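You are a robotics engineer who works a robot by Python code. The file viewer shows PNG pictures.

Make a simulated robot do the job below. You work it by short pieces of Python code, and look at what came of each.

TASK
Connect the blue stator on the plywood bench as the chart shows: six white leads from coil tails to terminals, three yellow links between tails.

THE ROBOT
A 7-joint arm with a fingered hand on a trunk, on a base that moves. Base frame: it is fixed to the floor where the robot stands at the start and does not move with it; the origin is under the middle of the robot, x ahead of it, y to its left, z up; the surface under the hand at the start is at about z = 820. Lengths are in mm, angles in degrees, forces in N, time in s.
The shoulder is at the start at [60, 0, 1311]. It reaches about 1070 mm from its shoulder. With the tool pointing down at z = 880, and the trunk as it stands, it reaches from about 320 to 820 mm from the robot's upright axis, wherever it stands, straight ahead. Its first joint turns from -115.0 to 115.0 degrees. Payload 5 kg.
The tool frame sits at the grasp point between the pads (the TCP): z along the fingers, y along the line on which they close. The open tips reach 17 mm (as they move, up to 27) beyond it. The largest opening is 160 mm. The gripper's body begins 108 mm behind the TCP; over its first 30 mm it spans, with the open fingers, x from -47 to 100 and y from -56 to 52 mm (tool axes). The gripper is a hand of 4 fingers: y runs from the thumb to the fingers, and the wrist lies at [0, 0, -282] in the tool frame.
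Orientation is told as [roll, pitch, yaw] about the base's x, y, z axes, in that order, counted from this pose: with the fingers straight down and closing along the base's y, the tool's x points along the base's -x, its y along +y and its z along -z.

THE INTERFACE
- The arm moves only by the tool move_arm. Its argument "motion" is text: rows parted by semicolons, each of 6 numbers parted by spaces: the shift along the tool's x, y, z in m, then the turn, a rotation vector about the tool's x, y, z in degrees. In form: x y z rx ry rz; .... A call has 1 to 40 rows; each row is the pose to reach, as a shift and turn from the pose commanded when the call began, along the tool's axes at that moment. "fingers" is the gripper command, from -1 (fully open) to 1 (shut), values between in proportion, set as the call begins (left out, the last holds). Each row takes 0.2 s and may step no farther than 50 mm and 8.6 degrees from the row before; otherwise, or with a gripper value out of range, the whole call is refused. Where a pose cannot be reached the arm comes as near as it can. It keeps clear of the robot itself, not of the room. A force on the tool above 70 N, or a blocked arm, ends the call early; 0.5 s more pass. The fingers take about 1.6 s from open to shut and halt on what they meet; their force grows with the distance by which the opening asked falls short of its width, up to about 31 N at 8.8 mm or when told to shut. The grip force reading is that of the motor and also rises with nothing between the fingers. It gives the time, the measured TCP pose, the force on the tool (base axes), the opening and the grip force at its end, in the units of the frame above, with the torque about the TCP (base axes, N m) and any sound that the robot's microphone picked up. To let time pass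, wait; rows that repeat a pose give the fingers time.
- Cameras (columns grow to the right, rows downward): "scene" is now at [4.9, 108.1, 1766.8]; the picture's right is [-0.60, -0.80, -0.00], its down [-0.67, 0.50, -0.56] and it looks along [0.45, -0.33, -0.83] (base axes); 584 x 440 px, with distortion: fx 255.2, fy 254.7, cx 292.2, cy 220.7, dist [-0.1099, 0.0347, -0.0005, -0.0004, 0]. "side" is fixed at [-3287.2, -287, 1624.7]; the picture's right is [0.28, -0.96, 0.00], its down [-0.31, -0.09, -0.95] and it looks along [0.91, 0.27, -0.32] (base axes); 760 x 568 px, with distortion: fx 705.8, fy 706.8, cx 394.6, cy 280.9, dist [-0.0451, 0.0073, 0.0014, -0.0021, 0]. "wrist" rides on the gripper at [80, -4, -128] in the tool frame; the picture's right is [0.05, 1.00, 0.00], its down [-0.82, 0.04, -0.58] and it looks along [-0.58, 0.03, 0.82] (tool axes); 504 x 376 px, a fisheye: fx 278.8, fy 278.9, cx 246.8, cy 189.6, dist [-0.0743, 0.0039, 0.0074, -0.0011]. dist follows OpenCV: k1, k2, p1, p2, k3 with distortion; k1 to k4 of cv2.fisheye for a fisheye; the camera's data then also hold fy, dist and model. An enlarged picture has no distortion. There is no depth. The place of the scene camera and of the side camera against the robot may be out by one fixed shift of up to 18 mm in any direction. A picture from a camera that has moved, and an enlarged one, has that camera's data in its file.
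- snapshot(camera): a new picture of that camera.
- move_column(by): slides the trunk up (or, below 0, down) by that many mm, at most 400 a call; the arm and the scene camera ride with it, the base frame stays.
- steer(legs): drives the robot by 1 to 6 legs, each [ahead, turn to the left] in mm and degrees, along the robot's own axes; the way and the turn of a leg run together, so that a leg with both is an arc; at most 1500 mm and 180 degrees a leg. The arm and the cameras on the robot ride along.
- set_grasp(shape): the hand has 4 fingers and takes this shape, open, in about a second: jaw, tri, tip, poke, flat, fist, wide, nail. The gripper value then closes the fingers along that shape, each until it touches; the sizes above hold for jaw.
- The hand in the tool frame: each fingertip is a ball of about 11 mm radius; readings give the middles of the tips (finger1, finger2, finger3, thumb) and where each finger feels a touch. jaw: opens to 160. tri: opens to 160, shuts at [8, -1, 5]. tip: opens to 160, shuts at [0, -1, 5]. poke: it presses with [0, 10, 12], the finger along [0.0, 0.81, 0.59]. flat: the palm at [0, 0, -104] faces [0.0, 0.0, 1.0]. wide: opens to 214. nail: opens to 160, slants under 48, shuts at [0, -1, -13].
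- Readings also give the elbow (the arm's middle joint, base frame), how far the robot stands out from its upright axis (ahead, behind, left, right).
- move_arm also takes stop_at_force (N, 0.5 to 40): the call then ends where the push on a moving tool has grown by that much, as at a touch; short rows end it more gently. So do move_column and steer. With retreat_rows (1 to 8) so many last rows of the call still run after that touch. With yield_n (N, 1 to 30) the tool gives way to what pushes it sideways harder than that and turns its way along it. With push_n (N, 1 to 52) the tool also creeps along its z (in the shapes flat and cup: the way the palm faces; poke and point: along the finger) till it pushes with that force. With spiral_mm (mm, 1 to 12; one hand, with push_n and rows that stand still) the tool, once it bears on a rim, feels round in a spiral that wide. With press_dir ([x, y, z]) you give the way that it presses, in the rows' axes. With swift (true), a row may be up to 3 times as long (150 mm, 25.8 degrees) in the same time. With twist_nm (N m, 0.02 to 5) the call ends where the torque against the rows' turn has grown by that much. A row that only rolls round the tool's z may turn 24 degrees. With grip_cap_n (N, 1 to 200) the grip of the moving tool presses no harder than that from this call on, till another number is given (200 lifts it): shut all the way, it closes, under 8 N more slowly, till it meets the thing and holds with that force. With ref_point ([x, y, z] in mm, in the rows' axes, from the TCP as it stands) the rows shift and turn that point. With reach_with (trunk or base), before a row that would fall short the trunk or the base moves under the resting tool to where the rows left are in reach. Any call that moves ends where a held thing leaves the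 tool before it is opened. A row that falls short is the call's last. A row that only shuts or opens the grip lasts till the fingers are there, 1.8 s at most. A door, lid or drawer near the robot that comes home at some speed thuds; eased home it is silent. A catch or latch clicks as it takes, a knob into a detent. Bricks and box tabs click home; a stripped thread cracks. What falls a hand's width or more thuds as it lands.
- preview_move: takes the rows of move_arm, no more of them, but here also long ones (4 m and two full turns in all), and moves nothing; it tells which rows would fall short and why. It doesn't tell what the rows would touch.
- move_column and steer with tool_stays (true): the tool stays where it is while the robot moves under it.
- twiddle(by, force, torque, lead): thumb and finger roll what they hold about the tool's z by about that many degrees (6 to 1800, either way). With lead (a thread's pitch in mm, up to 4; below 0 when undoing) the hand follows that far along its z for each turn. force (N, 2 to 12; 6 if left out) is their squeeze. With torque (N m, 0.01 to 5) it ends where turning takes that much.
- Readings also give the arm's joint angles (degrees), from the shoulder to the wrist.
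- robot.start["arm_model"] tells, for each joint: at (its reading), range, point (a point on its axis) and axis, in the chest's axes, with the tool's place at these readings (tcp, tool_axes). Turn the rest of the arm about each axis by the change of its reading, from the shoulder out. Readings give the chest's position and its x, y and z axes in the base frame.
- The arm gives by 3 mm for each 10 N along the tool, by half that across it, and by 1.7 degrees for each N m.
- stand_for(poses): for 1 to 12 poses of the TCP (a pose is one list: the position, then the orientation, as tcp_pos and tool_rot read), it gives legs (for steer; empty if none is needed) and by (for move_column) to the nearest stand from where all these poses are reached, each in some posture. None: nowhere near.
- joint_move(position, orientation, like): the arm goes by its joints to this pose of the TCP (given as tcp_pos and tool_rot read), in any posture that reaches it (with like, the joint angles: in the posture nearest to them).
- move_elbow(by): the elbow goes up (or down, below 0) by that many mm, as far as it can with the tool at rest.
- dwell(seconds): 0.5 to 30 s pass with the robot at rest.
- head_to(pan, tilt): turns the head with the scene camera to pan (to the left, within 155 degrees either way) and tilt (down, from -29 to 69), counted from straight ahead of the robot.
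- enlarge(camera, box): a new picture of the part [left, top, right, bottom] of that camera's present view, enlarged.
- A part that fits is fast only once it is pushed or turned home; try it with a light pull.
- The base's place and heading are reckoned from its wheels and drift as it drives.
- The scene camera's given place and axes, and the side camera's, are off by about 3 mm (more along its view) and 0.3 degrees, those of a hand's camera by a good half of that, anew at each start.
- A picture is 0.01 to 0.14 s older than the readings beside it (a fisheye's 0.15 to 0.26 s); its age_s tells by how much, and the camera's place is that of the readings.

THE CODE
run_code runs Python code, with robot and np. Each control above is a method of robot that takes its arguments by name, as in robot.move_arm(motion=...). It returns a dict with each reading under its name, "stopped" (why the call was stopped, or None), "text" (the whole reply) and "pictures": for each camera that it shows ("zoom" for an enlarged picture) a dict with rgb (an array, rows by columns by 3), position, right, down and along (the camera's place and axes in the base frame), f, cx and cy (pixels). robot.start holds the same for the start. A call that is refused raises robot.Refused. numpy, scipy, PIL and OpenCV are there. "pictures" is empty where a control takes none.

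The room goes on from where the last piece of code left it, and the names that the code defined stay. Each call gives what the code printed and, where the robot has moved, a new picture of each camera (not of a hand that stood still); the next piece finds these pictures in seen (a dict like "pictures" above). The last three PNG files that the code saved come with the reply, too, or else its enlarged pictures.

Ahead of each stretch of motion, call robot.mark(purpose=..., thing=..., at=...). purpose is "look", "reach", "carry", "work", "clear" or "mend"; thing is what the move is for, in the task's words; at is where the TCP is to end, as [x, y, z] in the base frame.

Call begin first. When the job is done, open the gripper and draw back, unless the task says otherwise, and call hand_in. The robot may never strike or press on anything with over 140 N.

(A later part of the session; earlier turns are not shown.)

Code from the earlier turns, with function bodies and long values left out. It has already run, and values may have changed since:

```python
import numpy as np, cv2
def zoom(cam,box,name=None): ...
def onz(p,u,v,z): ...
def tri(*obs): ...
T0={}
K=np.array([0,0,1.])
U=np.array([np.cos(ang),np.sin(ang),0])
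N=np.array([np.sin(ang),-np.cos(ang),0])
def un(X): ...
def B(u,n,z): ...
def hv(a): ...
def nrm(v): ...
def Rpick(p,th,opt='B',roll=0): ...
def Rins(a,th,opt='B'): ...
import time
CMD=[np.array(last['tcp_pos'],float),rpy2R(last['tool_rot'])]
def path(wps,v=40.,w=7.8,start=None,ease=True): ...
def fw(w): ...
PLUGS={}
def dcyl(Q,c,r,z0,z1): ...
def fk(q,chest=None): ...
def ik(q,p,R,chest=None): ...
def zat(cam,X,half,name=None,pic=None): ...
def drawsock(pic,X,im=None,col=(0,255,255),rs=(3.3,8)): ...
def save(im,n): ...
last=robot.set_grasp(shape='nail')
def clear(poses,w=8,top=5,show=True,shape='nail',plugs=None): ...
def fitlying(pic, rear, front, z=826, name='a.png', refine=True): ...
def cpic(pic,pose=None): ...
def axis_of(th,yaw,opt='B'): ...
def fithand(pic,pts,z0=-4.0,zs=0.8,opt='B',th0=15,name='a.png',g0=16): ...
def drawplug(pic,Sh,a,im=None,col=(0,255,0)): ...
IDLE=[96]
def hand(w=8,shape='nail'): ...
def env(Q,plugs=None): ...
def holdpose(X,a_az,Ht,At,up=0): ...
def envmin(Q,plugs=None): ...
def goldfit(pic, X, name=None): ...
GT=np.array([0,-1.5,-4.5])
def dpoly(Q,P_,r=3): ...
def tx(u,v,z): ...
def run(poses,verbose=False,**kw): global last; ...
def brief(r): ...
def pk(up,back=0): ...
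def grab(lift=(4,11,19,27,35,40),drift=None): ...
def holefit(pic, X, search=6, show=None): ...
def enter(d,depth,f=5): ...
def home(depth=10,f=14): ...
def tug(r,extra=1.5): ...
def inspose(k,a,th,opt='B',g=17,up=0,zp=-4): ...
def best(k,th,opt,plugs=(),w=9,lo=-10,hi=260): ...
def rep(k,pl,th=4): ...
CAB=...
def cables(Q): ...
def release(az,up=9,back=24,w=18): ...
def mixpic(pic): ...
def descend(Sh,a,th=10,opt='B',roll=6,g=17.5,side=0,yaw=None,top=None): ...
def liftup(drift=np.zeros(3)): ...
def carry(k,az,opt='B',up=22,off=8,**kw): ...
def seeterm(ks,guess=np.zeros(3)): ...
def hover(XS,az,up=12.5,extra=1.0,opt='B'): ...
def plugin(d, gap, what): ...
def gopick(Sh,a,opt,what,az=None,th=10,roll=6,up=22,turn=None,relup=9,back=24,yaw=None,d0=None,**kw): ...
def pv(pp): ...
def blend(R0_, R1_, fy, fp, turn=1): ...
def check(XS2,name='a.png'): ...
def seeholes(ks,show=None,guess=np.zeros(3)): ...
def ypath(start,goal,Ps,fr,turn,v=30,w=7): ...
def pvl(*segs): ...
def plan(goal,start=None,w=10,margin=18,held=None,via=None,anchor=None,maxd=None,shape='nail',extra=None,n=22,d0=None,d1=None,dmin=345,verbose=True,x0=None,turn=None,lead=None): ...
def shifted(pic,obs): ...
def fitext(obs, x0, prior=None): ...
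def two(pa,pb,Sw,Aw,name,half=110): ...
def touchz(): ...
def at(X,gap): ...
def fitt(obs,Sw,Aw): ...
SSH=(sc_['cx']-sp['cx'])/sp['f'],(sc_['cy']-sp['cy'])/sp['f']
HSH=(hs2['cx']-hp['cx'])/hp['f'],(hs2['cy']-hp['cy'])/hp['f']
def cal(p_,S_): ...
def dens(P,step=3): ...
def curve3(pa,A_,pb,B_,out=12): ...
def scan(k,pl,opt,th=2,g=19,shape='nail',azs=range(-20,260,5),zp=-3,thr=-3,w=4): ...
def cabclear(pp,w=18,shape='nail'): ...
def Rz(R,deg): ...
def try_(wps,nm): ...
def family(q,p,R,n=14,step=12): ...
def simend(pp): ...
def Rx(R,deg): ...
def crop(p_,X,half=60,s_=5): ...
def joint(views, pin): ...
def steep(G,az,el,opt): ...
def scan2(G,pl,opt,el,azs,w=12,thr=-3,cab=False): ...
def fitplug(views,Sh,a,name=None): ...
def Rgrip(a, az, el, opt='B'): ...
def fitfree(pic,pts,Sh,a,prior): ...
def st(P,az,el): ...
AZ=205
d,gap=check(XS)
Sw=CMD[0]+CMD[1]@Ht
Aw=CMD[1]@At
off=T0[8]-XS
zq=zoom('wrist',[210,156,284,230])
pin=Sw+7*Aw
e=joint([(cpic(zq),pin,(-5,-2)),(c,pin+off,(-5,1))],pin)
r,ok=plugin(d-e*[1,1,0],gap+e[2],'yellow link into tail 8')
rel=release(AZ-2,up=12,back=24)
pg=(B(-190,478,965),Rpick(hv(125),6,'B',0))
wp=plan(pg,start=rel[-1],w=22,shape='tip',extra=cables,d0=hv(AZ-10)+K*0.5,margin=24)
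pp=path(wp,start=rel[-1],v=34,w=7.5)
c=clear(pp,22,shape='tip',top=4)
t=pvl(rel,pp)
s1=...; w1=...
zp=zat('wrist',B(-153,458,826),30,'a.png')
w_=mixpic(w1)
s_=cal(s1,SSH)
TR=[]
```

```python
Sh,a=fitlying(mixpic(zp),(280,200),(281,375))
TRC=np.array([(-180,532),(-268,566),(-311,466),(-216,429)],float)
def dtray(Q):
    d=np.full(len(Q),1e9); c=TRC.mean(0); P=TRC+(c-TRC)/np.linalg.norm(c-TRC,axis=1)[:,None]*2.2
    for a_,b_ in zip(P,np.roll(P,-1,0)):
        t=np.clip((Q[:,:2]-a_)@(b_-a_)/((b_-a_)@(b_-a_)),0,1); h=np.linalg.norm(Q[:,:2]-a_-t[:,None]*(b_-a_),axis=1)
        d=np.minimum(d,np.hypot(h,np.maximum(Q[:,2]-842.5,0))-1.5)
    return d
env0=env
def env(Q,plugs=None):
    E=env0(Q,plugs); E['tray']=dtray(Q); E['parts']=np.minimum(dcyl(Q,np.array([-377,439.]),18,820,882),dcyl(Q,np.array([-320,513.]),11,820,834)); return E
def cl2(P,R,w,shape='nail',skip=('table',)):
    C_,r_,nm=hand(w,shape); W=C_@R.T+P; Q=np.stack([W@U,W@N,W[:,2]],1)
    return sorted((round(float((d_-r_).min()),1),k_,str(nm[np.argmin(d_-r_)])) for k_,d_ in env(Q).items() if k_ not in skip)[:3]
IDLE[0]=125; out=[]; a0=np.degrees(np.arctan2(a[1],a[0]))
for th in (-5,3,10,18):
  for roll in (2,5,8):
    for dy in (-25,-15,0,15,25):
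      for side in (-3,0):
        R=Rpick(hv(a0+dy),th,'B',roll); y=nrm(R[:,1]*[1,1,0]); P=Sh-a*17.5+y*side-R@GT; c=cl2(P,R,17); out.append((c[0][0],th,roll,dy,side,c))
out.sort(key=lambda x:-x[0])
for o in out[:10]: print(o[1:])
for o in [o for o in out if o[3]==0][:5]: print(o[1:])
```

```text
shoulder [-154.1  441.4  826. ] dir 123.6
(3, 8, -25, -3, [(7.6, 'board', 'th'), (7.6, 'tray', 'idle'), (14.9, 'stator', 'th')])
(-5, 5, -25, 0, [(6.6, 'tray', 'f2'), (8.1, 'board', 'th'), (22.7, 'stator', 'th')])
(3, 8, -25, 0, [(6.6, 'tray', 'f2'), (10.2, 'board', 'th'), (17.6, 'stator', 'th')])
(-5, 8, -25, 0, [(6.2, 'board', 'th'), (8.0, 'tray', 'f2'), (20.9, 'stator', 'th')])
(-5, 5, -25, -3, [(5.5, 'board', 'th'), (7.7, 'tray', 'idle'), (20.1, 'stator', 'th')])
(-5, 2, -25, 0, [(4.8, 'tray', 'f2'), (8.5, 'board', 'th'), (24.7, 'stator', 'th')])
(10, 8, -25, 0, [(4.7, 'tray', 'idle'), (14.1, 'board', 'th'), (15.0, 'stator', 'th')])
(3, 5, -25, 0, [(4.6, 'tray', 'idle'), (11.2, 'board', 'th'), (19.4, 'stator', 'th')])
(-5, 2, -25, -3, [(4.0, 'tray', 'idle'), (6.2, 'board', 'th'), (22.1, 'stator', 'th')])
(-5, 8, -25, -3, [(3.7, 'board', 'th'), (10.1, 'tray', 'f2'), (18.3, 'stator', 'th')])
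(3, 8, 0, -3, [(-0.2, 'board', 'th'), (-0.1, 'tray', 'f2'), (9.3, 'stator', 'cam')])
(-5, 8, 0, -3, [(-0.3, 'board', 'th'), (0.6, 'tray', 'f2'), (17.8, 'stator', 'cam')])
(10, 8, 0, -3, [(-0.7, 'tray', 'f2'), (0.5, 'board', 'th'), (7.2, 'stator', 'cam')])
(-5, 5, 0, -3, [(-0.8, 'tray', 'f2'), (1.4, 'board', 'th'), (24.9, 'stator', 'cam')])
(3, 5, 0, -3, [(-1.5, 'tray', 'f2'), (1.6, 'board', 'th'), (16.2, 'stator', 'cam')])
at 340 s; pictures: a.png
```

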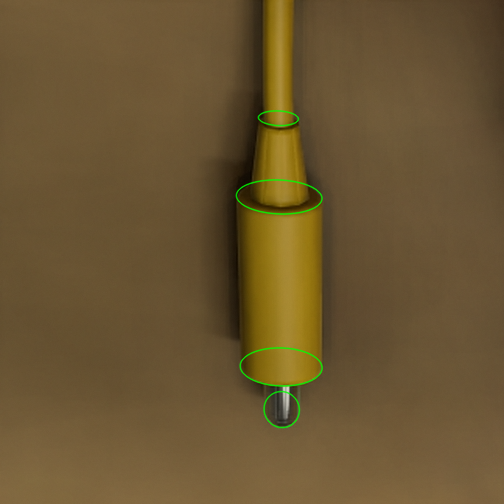

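```python
def pk2(th,roll,dy,side,g=18,up=0,sh=0):
    R=Rpick(hv(a0+dy),th,'B',roll); y=nrm(R[:,1]*[1,1,0]); return Sh-a*g+y*(side+sh)+K*up-R@GT,R
for dy in (-18,-22):
    for roll in (6,7.5):
        print(dy,roll,cl2(*pk2(4,roll,dy,-1),18))
print()
for up in (100,80,60,45,35,25,18,12,6,0):
    best_=max(((cl2(*pk2(4,roll,-21,-1,up=up,sh=sh),18)[0][0]-0.12*abs(sh)-0.15*abs(roll-7),roll,sh) for roll in (-6,-3,0,3,7) for sh in (0,3,6,10,14,18,24,30)))
    print(up,best_[1:],cl2(*pk2(4,best_[1],-21,-1,up=up,sh=best_[2]),18),'| straight',cl2(*pk2(4,7,-21,-1,up=up),18)[0])
```

```text
-18 6 [(-2.5, 'tray', 'idle'), (7.5, 'board', 'th'), (21.4, 'stator', 'th')]
-18 7.5 [(-0.8, 'tray', 'idle'), (6.5, 'board', 'th'), (20.6, 'stator', 'th')]
-22 6 [(1.7, 'tray', 'idle'), (9.4, 'board', 'th'), (18.6, 'stator', 'th')]
-22 7.5 [(3.6, 'tray', 'idle'), (8.4, 'board', 'th'), (17.7, 'stator', 'th')]

100 (-6, 30) [(52.2, 'board', 'th'), (52.3, 'parts', 'idle'), (56.0, 'stator', 'th')] | straight (14.3, 'board', 'th')
80 (-6, 30) [(42.3, 'parts', 'idle'), (42.8, 'board', 'th'), (54.1, 'stator', 'th')] | straight (1.9, 'board', 'th')
60 (-6, 30) [(36.6, 'tray', 'f2'), (38.3, 'board', 'th'), (38.7, 'parts', 'idle')] | straight (-1.2, 'board', 'th')
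45 (3, 30) [(25.5, 'tray', 'f2'), (27.0, 'board', 'th'), (39.6, 'parts', 'idle')] | straight (-3.5, 'board', 'th')
35 (7, 24) [(18.7, 'board', 'th'), (19.8, 'tray', 'f2'), (39.2, 'stator', 'th')] | straight (-3.5, 'board', 'th')
25 (7, 18) [(13.3, 'tray', 'f2'), (13.4, 'board', 'th'), (34.0, 'stator', 'th')] | straight (-2.9, 'board', 'th')
18 (7, 10) [(8.3, 'board', 'th'), (10.1, 'tray', 'f2'), (27.1, 'stator', 'th')] | straight (0.6, 'board', 'th')
12 (7, 6) [(6.6, 'tray', 'f2'), (8.1, 'board', 'th'), (23.7, 'stator', 'th')] | straight (2.8, 'board', 'th')
6 (7, 0) [(5.4, 'board', 'th'), (6.3, 'tray', 'f2'), (18.6, 'stator', 'th')] | straight (5.4, 'board', 'th')
0 (7, 0) [(1.8, 'tray', 'idle'), (8.2, 'board', 'th'), (18.6, 'stator', 'th')] | straight (1.8, 'tray', 'idle')
at 340 s; pictures: none, as the robot has not moved
```

```python
out=[]
for th in (0,4,8):
  for roll in (5,6.5,8):
    for dy in (-9,-6,-3,-32,-36):
      for side in (-3.5,-2,-0.5):
        IDLE[0]=125; c1=cl2(*pk2(th,roll,dy,side),15); IDLE[0]=100; c2=cl2(*pk2(th,roll,dy,side),5)
        out.append((min(c1[0][0],c2[0][0]),th,roll,dy,side,c1,c2[:2]))
out.sort(key=lambda x:-x[0])
for o in [o for o in out if o[3]>-20][:5]+[o for o in out if o[3]<-20][:3]: print(o[1:])
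IDLE[0]=125
```

```text
(0, 8, -9, -2, [(1.9, 'board', 'th'), (2.5, 'tray', 'f2'), (26.3, 'stator', 'cam')], [(3.0, 'tray', 'idle'), (3.9, 'board', 'th')])
(4, 8, -9, -2, [(1.8, 'tray', 'idle'), (2.8, 'board', 'th'), (25.9, 'stator', 'cam')], [(1.8, 'tray', 'idle'), (4.8, 'board', 'th')])
(8, 8, -6, -3.5, [(1.6, 'board', 'th'), (1.9, 'tray', 'f2'), (18.9, 'stator', 'cam')], [(3.6, 'board', 'th'), (5.2, 'tray', 'f2')])
(4, 6.5, -6, -3.5, [(1.5, 'board', 'th'), (1.6, 'tray', 'f2'), (22.4, 'stator', 'cam')], [(3.7, 'board', 'th'), (4.7, 'tray', 'f2')])
(0, 8, -6, -2, [(1.4, 'board', 'th'), (1.6, 'tray', 'f2'), (21.4, 'stator', 'cam')], [(3.4, 'board', 'th'), (5.3, 'tray', 'f2')])
(0, 8, -36, -0.5, [(13.6, 'stator', 'th'), (14.0, 'tray', 'f2'), (14.8, 'board', 'th')], [(2.6, 'tray', 'idle'), (16.6, 'board', 'th')])
(0, 6.5, -36, -0.5, [(13.2, 'tray', 'f2'), (14.6, 'stator', 'th'), (15.7, 'board', 'th')], [(2.1, 'tray', 'idle'), (17.5, 'board', 'th')])
(0, 5, -36, -0.5, [(12.4, 'tray', 'f2'), (15.7, 'stator', 'th'), (16.0, 'board', 'th')], [(1.7, 'tray', 'idle'), (18.0, 'board', 'th')])
at 340 s; pictures: none, as the robot has not moved
```

```python
PK=(4,7,-7,-2.5)
prof=[(45,23),(35,22),(26,18),(19,13.5),(13,8.5),(8,4.5),(4,2),(1.5,0.6),(0,0)]
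for up,sh in prof: print(up,sh,cl2(*pk2(*PK,up=up,sh=sh),15)[:2])
pp=path([pk2(*PK,up=75,sh=28),pk2(*PK,up=45,sh=23),pk2(*PK,up=26,sh=18)],v=20,w=4); t=pvl(pp,[pk2(*PK,up=-3)]); print(t)
q=np.array(last['joint angles']); q,e=ik(q,*pk2(*PK)); print(q.round(),un(fk(q)[3][3]).round(),un(fk(q)[3][5]).round())
if 'every' in t:
    r=robot.set_grasp(shape='nail'); r=run([tuple(CMD)],fingers=fw(15)); print(r['fingertips'])
    r=run(pp); time.sleep(0.4); print(r['fingertips']); zp=zat('wrist',Sh-13*a,50,'a.png'); h1=zoom('scene',[350,215,430,275],'b.png')
```

```text
45 23 [(13.3, 'board', 'th'), (27.6, 'tray', 'f2')]
35 22 [(12.3, 'board', 'th'), (18.9, 'tray', 'f2')]
26 18 [(8.4, 'board', 'th'), (12.2, 'tray', 'f2')]
19 13.5 [(6.0, 'board', 'th'), (7.7, 'tray', 'f2')]
13 8.5 [(4.1, 'tray', 'f2'), (4.7, 'board', 'th')]
8 4.5 [(1.9, 'tray', 'f2'), (2.9, 'board', 'th')]
4 2 [(1.1, 'tray', 'f2'), (3.3, 'board', 'th')]
1.5 0.6 [(1.2, 'tray', 'f2'), (2.5, 'board', 'th')]
0 0 [(1.4, 'tray', 'f2'), (2.4, 'board', 'th')]
every row is in reach
[  15.  123.  -76.  101.  -32.  -97. -118.] [ 223.  303. 1161.] [-123.  484. 1101.]
t 344.3 un [-188.6  480.4  966.3] err [1.4 2.4 1.3] rot [ 0.2 -0.2  0.3] F [-0.6, -0.2, 0.6] w 15.7 g 0.1 elbow [ 184.  375. 1247.] q [  27.  110.  -87.  103.  -38. -115. -128.] 
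    ['mean force: [0.12, -0.06, 0.02]']
[[29.8, 124.1, -14.6], [0.3, 15.7, -12.8], [-29.5, 121.9, -12.6], [-0.5, -20.6, -13.2]]
t 346.4 un [-170.7  459.1  848.5] err [1.1 2.6 0.8] rot [ 0.  -0.   0.3] F [-0.5, -0.7, 0.3] w 15.1 g 0.0 elbow [ 217.  353. 1240.] q [  21.  110.  -70.  103.  -48.  -85. -131.] 
[[30.0, 124.6, -15.6], [-0.1, 18.2, -11.8], [-30.2, 124.9, -15.2], [-0.5, -20.6, -13.2]]
at 346 s; pictures: scene, wrist, side, a.png, b.png
```

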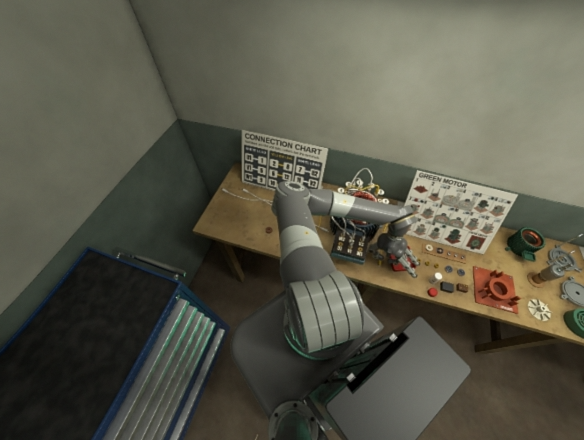

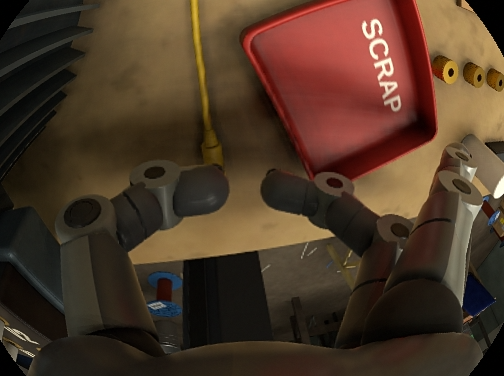

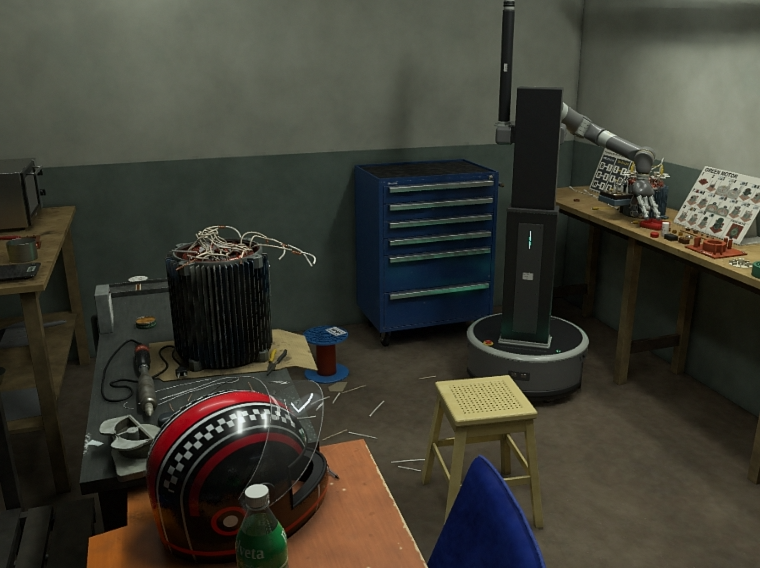

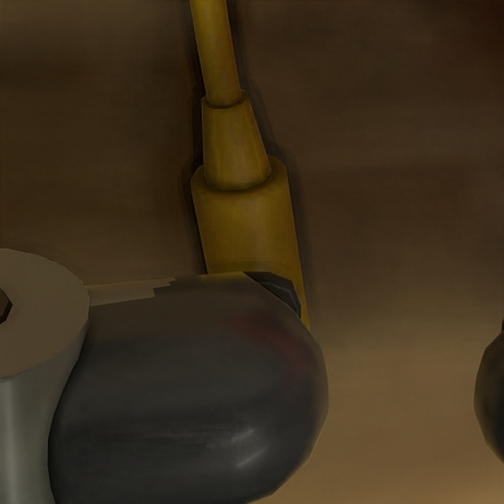

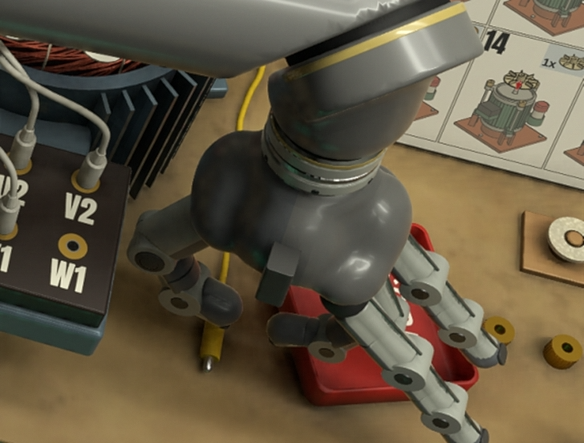

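```python
cp=cpic(zp); Xr=onz(cp,239,181,826); Xk=onz(cp,225,101,826); print(un(Xr-(Sh-25.8*a)),un(Xk-(Sh-36.6*a)))
Sh=Sh+(Xr-(Sh-25.8*a))*0.8; save(drawplug(cp,Sh,a),'b.png')
PK=(4,7,-7,-2.3)
pp=[pk2(*PK,g=18.5,up=up,sh=sh) for up,sh in [(22,15.5),(18,12.5),(14,9),(10.5,6),(7.5,3.8),(5,2.2),(3,1),(1.5,0.4),(0.5,0),(-0.5,0),(-1.5,0),(-2.5,0),(-3.5,0)]]
r=run(pp,stop_at_force=3.0); time.sleep(0.2); print(un(CMD[0]-pk2(*PK,g=18.5)[0]))
zp=zoom('wrist',[190,126,304,240],'a.png'); h1=zoom('scene',[365,232,425,277],'c.png')
```

```text
[ 0.9 -1.6  0. ] [ 0.9 -1.7  0. ]
t 348.4 un [-156.4  459.3  827.7] err [-0.1  1.4  0. ] rot [ 0.  -0.   0.3] F [-2.5, -1.2, -1.6] w 15.0 g 0.0 elbow [ 227.  343. 1229.] q [  20.  111.  -68.  102.  -47.  -83. -130.] STOP stopped in row 8: the force on the tool changed by as much as was aske
    ['touch: [-, -, -, [-3.8, -73.7, -72.2]]']
[-2.8 -0.4  5.9]
at 348 s; pictures: scene, wrist, side, b.png, a.png, c.png
```

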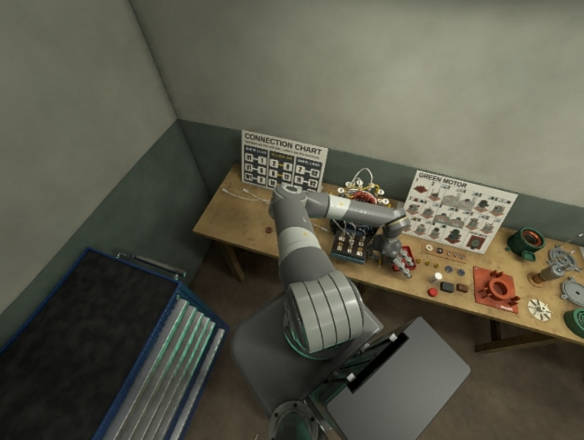

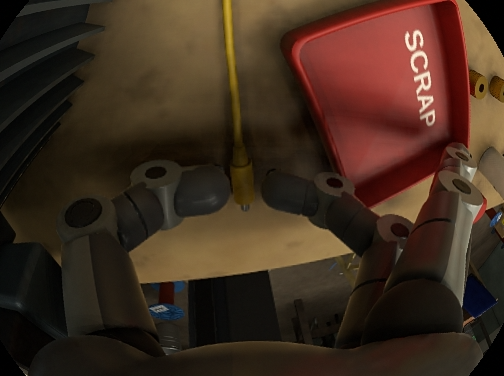

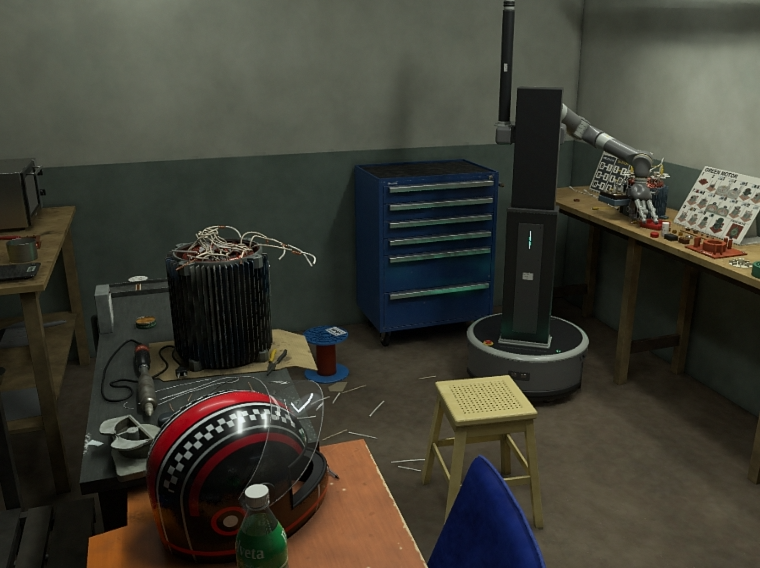

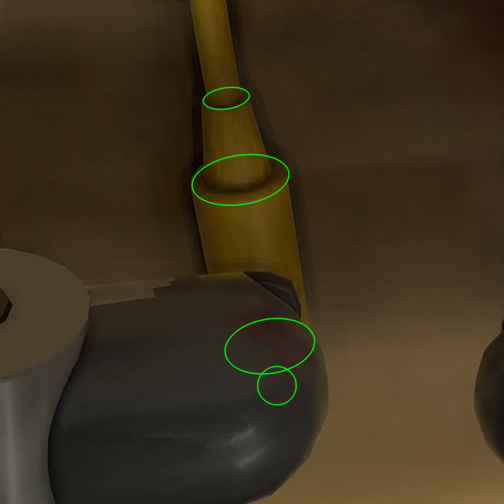

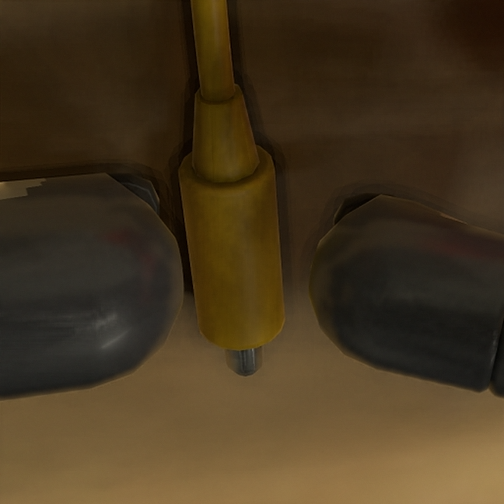

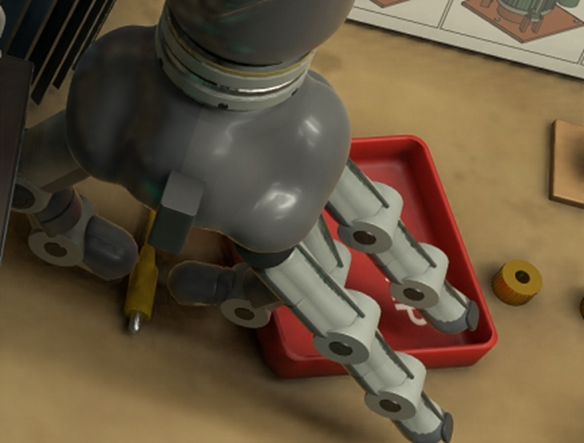

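```python
pp=[pk2(*PK,g=18.5,up=up,sh=sh) for up,sh in [(4.5,3.0),(3,2.8),(1.5,2.2),(0.5,1.7),(-0.5,1.4),(-1.5,1.2),(-2.5,1.2),(-3.5,1.2)]]
r=run(pp,stop_at_force=4.5); time.sleep(0.2); print(un(CMD[0]-pk2(*PK,g=18.5)[0]))
zp=zoom('wrist',[190,126,304,240],'a.png'); h1=zoom('scene',[365,232,425,277],'c.png')
```

```text
t 350.5 un [-153.   460.3  820. ] err [1.7 2.2 1.8] rot [-0.1 -0.3  0.1] F [-1.5, -2.4, 1.7] w 15.5 g 0.1 elbow [ 225.  343. 1227.] q [  20.  111.  -68.  101.  -47.  -82. -129.] 
    ['touch: [-, -, -, [1.4, -20.6, -3.7]]']
[-1.2 -0.2 -3.5]
at 350 s; pictures: scene, wrist, side, a.png, c.png
```

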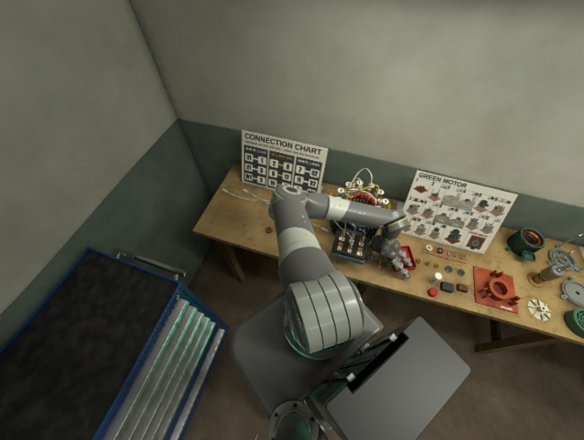

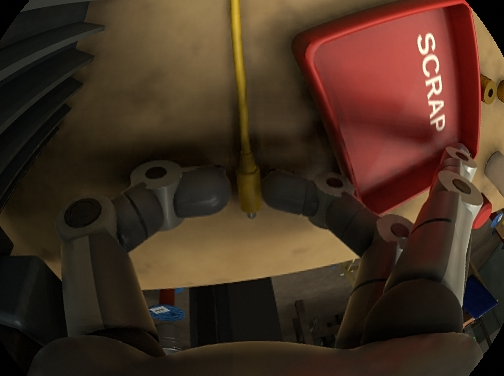

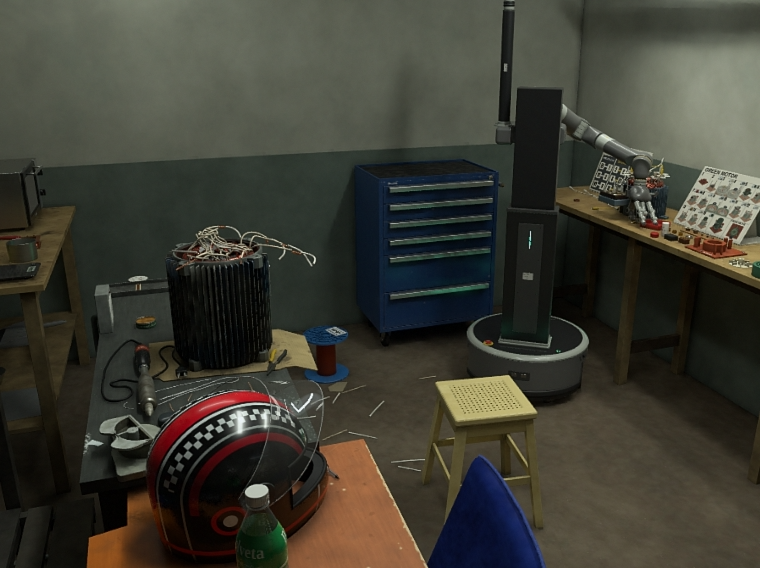

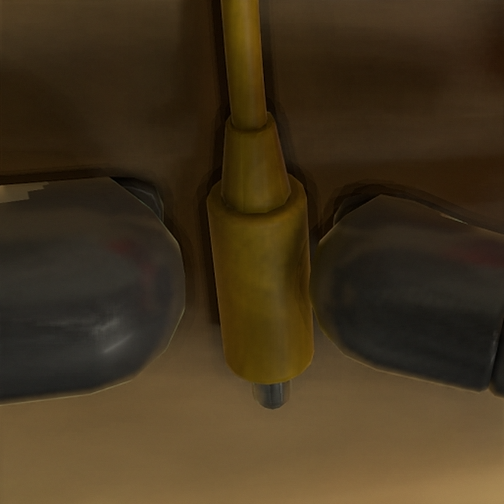

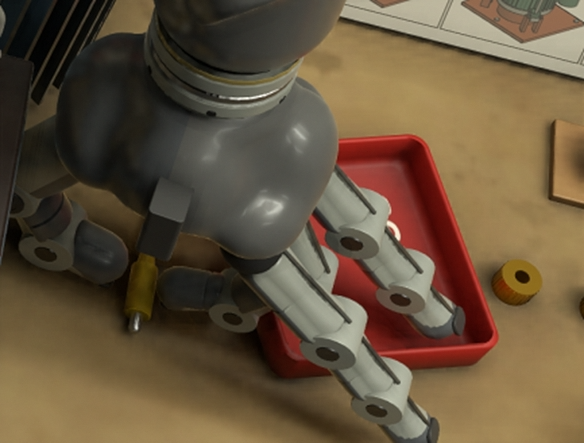

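```python
r=grab()
zp=zoom('wrist',[210,146,284,220],'a.png'); h1=zoom('scene',[365,232,425,277],'c.png')
IDLE[0]=96
print('12 B',scan(12,list(PLUGS),'B',thr=2,g=19,azs=range(60,170,5)))
```

```text
t 352.2 un [-152.5  460.2  819.9] err [2.2 2.1 0.8] rot [-0.  -0.1  0.3] F [-0.4, -0.5, 3.3] w 6.3 g 5.2 elbow [ 224.  345. 1228.] q [  19.  111.  -68.  101.  -47.  -82. -129.] 
    ['mean force: [0.14, -0.52, 3.09]', 'touch: [[31.4, 108.0, 6.9], [0.3, 3.7, -7.9], -, [0.9, -10.1, -6.9]]']
   tips [[29.9, 108.7, -3.5], [0.0, 11.9, -11.8], [-30.1, 108.6, -2.5], [-0.2, -16.5, -15.1]]
12 B 95:3(plug2-th) 100:6(tails-th) 105:6(tails-th) 110:6(tails-th) 115:6(tails-th) 120:6(tails-th) 125:8(tails-th) 130:9(labels-th) 135:5(labels-idle)
at 352 s; pictures: scene, wrist, side, a.png, c.png
```

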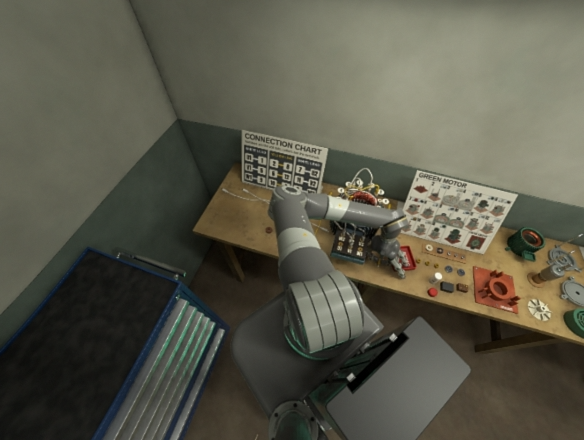

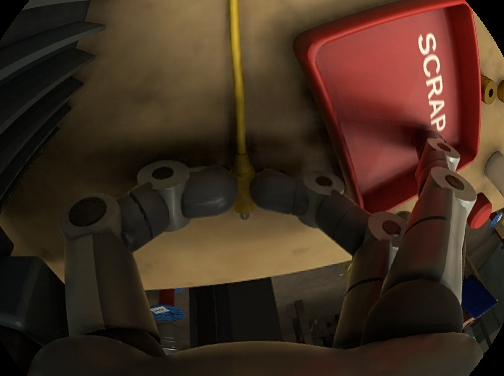

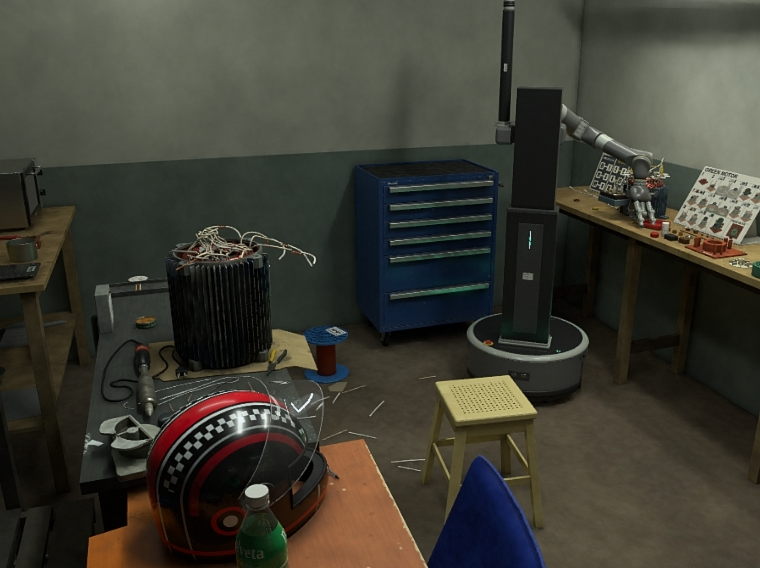

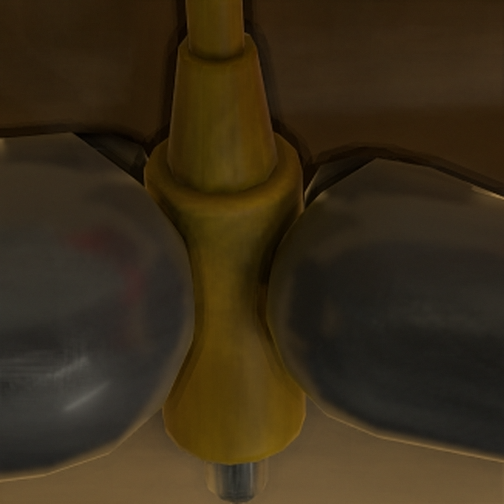

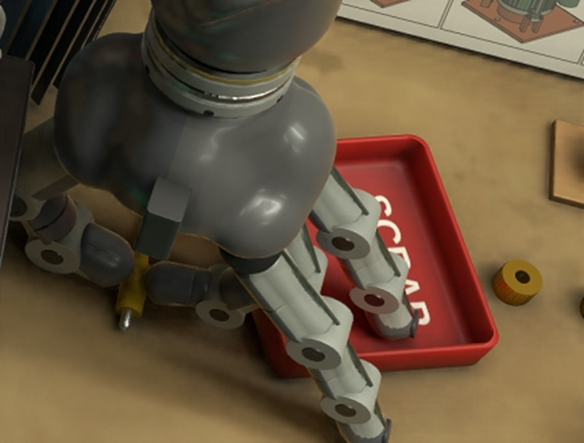

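```python
IDLE[0]=104
for el in (30,45,60):
    for opt in 'AB': print('6',el,opt,scan2(T0[6]+K*20,list(PLUGS)+[12],opt,el,range(0,300,10),w=8,thr=0,cab=True))
IDLE[0]=96; AZ=122; Hq=np.array([-19,-2.3,-4]); Aq=axis_of(3,0,'B')
p0,Rc=CMD[0].copy(),CMD[1]; yy=nrm(Rc[:,1]*[1,1,0])
lift=[(p0+K*h+yy*s_,Rc) for h,s_ in ((4,0.5),(10,4),(17,10),(26,17),(38,22))]
clear(lift,6)
ph=holdpose(T0[12]+hv(AZ)*7,AZ,Hq,Aq,up=23); fin=[holdpose(T0[12],AZ,Hq,Aq,up=-5)]
V={}
for az1 in (125,145,165):
    wps=[(B(-178,475,920),Rins(118,88,'B')),(B(-170,515,1030),Rins((az1+118)/2,55,'B')),(B(-135,545,1115),Rins(az1,28,'B')),(B(-65,545,1132),Rins((az1+AZ)/2,12,'B')),(ph[0]+K*28,ph[1]),ph]
    pq=path(wps,start=lift[-1],v=24,w=6.5); t=pvl(lift,pq,fin); print(az1,len(pq),t[:140]); clear(pq,6); print(cabclear(pq,6)); V[az1]=pq
```

```text
6 30 A 40:3(plug5-th) c-16th | 50:9(plug5-th) c-17th | 60:11(plug3-th) c-19th | 70:11(labels-f2) c-16th | 80:10(labels-cam) c-19th | 90:8(plug5-f2) c-19palm | 200:7(plug3-idle) c-12idle | 210:3(plug12-idle) c-10idle
6 30 B 180:1(plug7-f2) c-20th | 190:7(plug7-f2) c-14th | 200:11(plug5-th) c-7th | 210:11(labels-f2) c-4th | 220:11(labels-f2) c-4th | 230:5(plug8-th) c-9th
6 45 A 30:1(plug5-th) c-14f2 | 40:7(plug5-th) c-13th | 50:11(labels-f2) c-16th | 60:11(labels-f2) c-18th | 70:11(labels-f2) c-16th | 80:11(plug7-th) c-21th | 90:9(plug7-th) c-16palm | 100:5(plug5-f2) c-18palm | 210:1(plug12-idle) c-16idle | 220:1(plug12-idle) c-15f2 | 240:8(plug11-idle) c-17idle | 250:5(wall-wrist) c-14f2
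6 45 B 60:3(plug12-idle) c-18idle | 90:2(plug11-idle) c-16f2 | 100:2(plug5-th) c-16palm | 180:5(plug7-f2) c-16th | 190:8(plug5-th) c-16th | 200:11(plug5-th) c-15th | 210:11(labels-f2) c-14th | 220:11(labels-f2) c-14th | 230:11(labels-f2) c-15th | 240:7(plug7-th) c-18th | 250:2(plug7-th) c-18th
6 60 A 30:5(plug5-th) c-14f2 | 40:10(plug5-th) c-9th | 50:11(labels-f2) c-9th | 60:11(labels-f2) c-16th | 70:11(labels-f2) c-18th | 80:11(plug7-th) c-17th | 90:8(plug7-th) c-17th | 100:5(plug7-th) c-16th | 110:1(plug7-th) c-15th | 210:0(plug12-idle) c-15idle | 220:1(plug12-idle) c-14f2 | 240:9(plug11-idle) c-15th | 250:7(plug11-idle) c-18th | 260:3(plug7-f2) c-12th
6 60 B 50:2(plug2-idle) c-18idle | 60:3(plug12-idle) c-18idle | 90:3(plug11-idle) c-14f2 | 100:5(plug7-f2) c-16idle | 110:0(plug5-th) c-13f2 | 170:1(plug5-th) c-11th | 180:4(plug5-th) c-14th | 190:8(plug5-th) c-18th | 200:11(plug5-th) c-17th | 210:11(labels-f2) c-17th | 220:11(labels-f2) c-17th | 230:11(labels-f2) c-16th | 240:11(labels-f2) c-15th | 250:6(plug7-th) c-16f2 | 260:0(plug7-th) c-11th
clear: table-idle -2@0, tray-idle 4@0, board-th 5@0, stator-cam 25@0, plugV2-palm 33@0
125 21 every row is in reach
clear: board-th 18@0, tray-idle 22@0, plug11-f2 22@20, labels-idle 24@20, tails-th 31@20
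87wr 89th 86th 86th 88th 78th 71th 67th 65th 61th 57th 54th 53th 50th 49th 49th 47f2 35f2 25f2 21f2 20f2
145 22 every row is in reach
clear: board-th 18@0, tray-idle 22@0, plug11-f2 22@21, labels-idle 24@21, tails-th 31@21
87wr 89th 86th 86th 89th 84th 79th 77th 76th 74th 69th 66th 64th 64th 58th 53th 51th 46f2 34f2 25f2 21f2 20f2
165 25 every row is in reach
clear: board-th 18@0, tray-idle 22@0, plug11-f2 22@24, labels-idle 24@24, tails-th 31@24
87wr 89th 86th 87th 90th 88th 86th 87th 86th 84th 81th 79th 77th 77th 77th 70th 62th 55th 52th 48f2 40f2 32f2 26f2 21f2 20f2
at 352 s; pictures: scene, wrist, side
```

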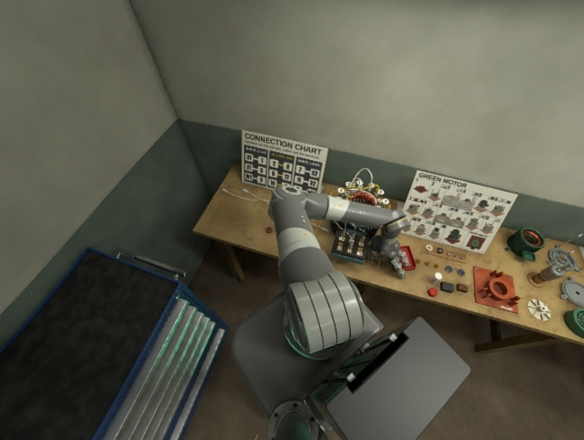

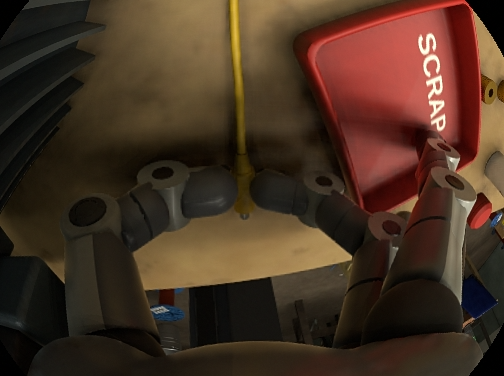

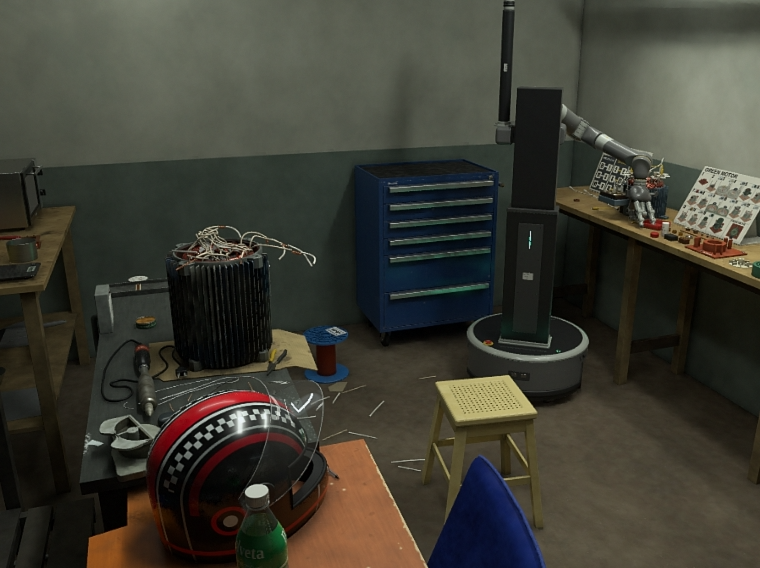

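```python
wps=[(B(-178,472,920),Rins(118,88,'B')),(B(-172,500,1030),Rins(122,55,'B')),(B(-145,528,1118),Rins(125,28,'B')),(B(-70,538,1130),Rins(124,12,'B')),(ph[0]+K*28+N*3,ph[1]),ph]
pq=path(wps,start=lift[-1],v=22,w=6.2); t=pvl(lift,pq,fin); c=clear(pq,6); print(len(pq),t)
if 'every' in t and c>10:
    robot.mark(purpose='carry',thing='yellow link to tail 12',at=[float(x) for x in holdpose(T0[12],AZ,Hq,Aq)[0]])
    r=run(lift)
    if r['width']>1.5 and r['grip_force']>3.5:
        r=run(pq,fingers=1,grip_cap_n=20); time.sleep(0.8)
        zp=zoom('wrist',[210,146,284,220],'a.png'); hp=zoom('scene',[330,175,420,275],'b.png'); s1=zoom('side',[610,150,690,230],'c.png')
```

```text
clear: board-th 18@0, tray-idle 21@0, plug11-f2 22@22, labels-idle 24@22, tails-th 31@22
23 every row is in reach
t 353.8 un [-176.1  456.5  856.5] err [ 0.3  1.7 -0.6] rot [-0.  -0.1  0.3] F [-0.6, 0.1, -0.5] w 4.3 g 8.0 elbow [ 217.  360. 1244.] q [  22.  109.  -70.  104.  -48.  -85. -132.] 
    ['touch: [-, [-3.7, 3.7, -3.7], -, [-2.0, -6.7, -5.2]]']
t 358.9 un [ -25.2  542.7 1066.5] err [ 0.7  2.7 -0.1] rot [ 0.2 -0.1 -0. ] F [0.8, -0.1, -0.5] w 2.1 g 19.6 elbow [ 341.  265. 1265.] q [  -0.  102.  -39.  134.   80. -110. -168.] 
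    ['touch: [-, [-3.2, 4.1, -3.3], -, [-2.5, -7.1, -3.9]]']
at 360 s; pictures: scene, wrist, side, a.png, b.png, c.png
```

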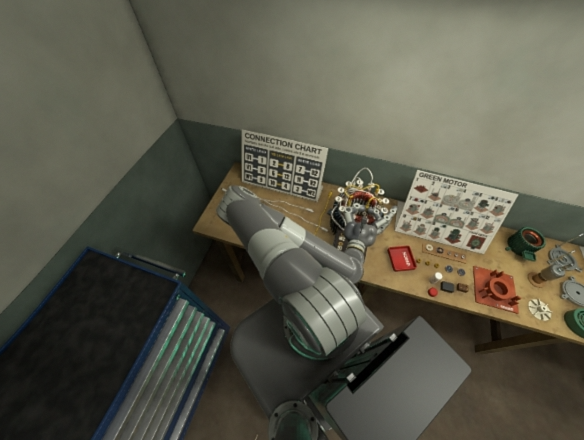

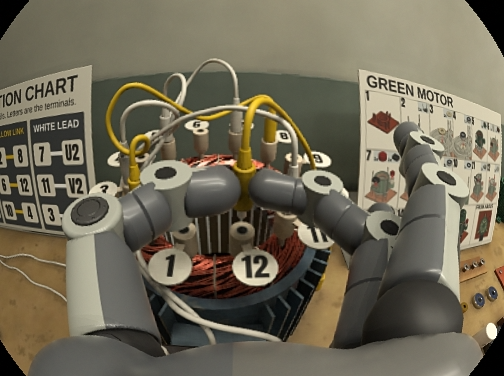

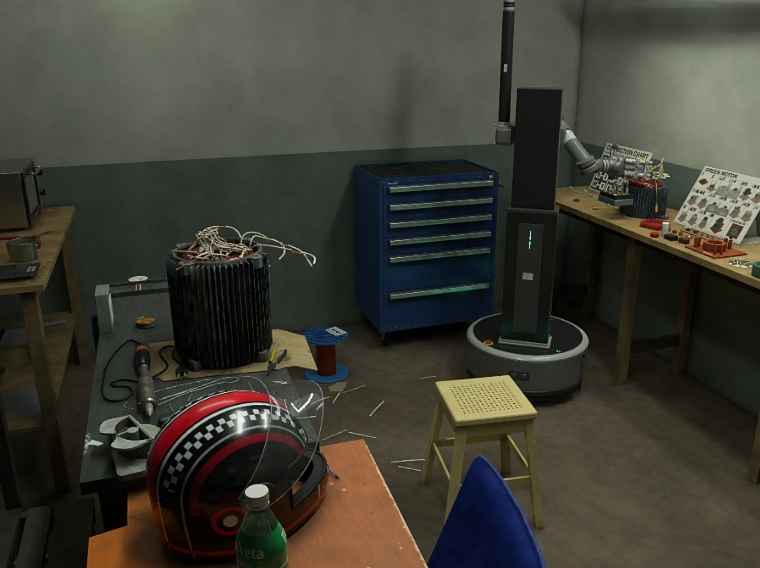

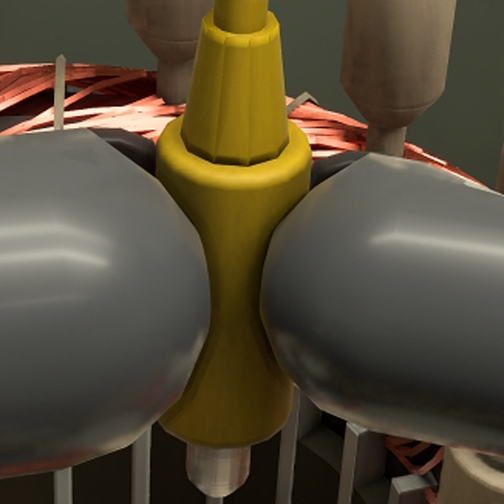

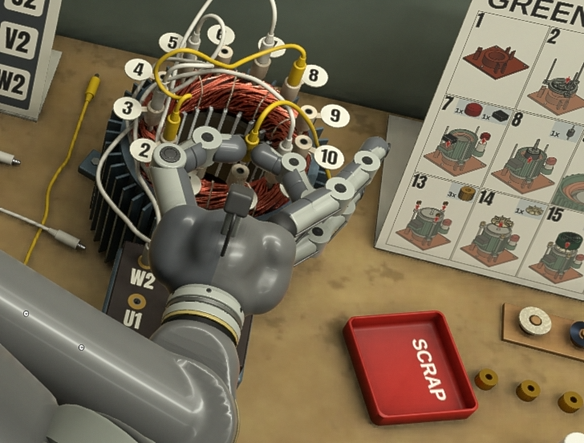

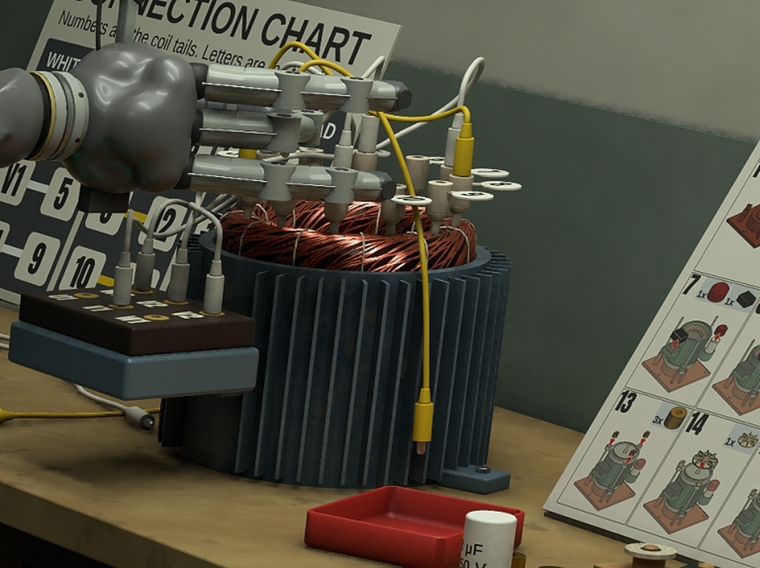

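```python
pts=dict(front=[(163,420),(185,440),(220,447),(255,444),(287,420)],rear=[(156,158),(311,160),(234,194),(190,186),(280,186),(170,128),(298,130)],cone=[(203,24),(277,24),(240,37)],tip=[(188,472),(218,497),(248,475)])
Ht,At=fithand(zp,pts,z0=touchz()-0.6,zs=0.6,opt='B',th0=3,g0=19,name='a.png')
XS=seeholes([12,1],show='b.png'); print(un(XS-T0[12]))
r=hover(XS,AZ,up=13,extra=0.5)
d,gap=check(XS); s1=zat('side',T0[12],15)
Sw=CMD[0]+CMD[1]@Ht; Aw=CMD[1]@At; off=T0[12]-XS
c=crop(cal(s1,SSH),T0[12]+K*8,60,5); im=drawsock(c,T0[12],drawplug(c,Sw+off,Aw)); save(np.hstack([c['rgb'],im]),'c.png'); hp=zat('scene',T0[12],16,'b.png')
```

```text
g 18.9 y -2.0 z -3.6 tilt 2.5 yaw 0.4 rms 1.7 pin [-25.9  -1.8  -2.4]
12 [ -24.8  538.4 1024.8] shift [-1.  -3.8  0. ] r 3.23 score 28.4 
1 [  12.1  537.3 1024.8] shift [-1.3 -4.5  0. ] r 3.31 score 10.1 BAD
dz [2.4, 0.4] -> 1.5 pic minus CMD [0.8 1.1 0.1]
[-0.9 -5.2  1.5]
t 361.4 un [ -25.3  541.8 1058. ] err [ 1.5  1.1 -0. ] rot [-0.1  0.2 -0.2] F [-0.2, 1.0, -0.4] w 2.1 g 20.1 elbow [ 339.  267. 1258.] q [  -0.  103.  -38.  133.   81. -110. -168.] 
    ['touch: [-, [-3.3, 3.7, -3.2], -, [-2.8, -7.4, -4.5]]']
socket [ -24.6  536.9 1026.3] offset [-0.  0. -6.]
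at 362 s; pictures: scene, wrist, side, a.png, c.png, b.png
```

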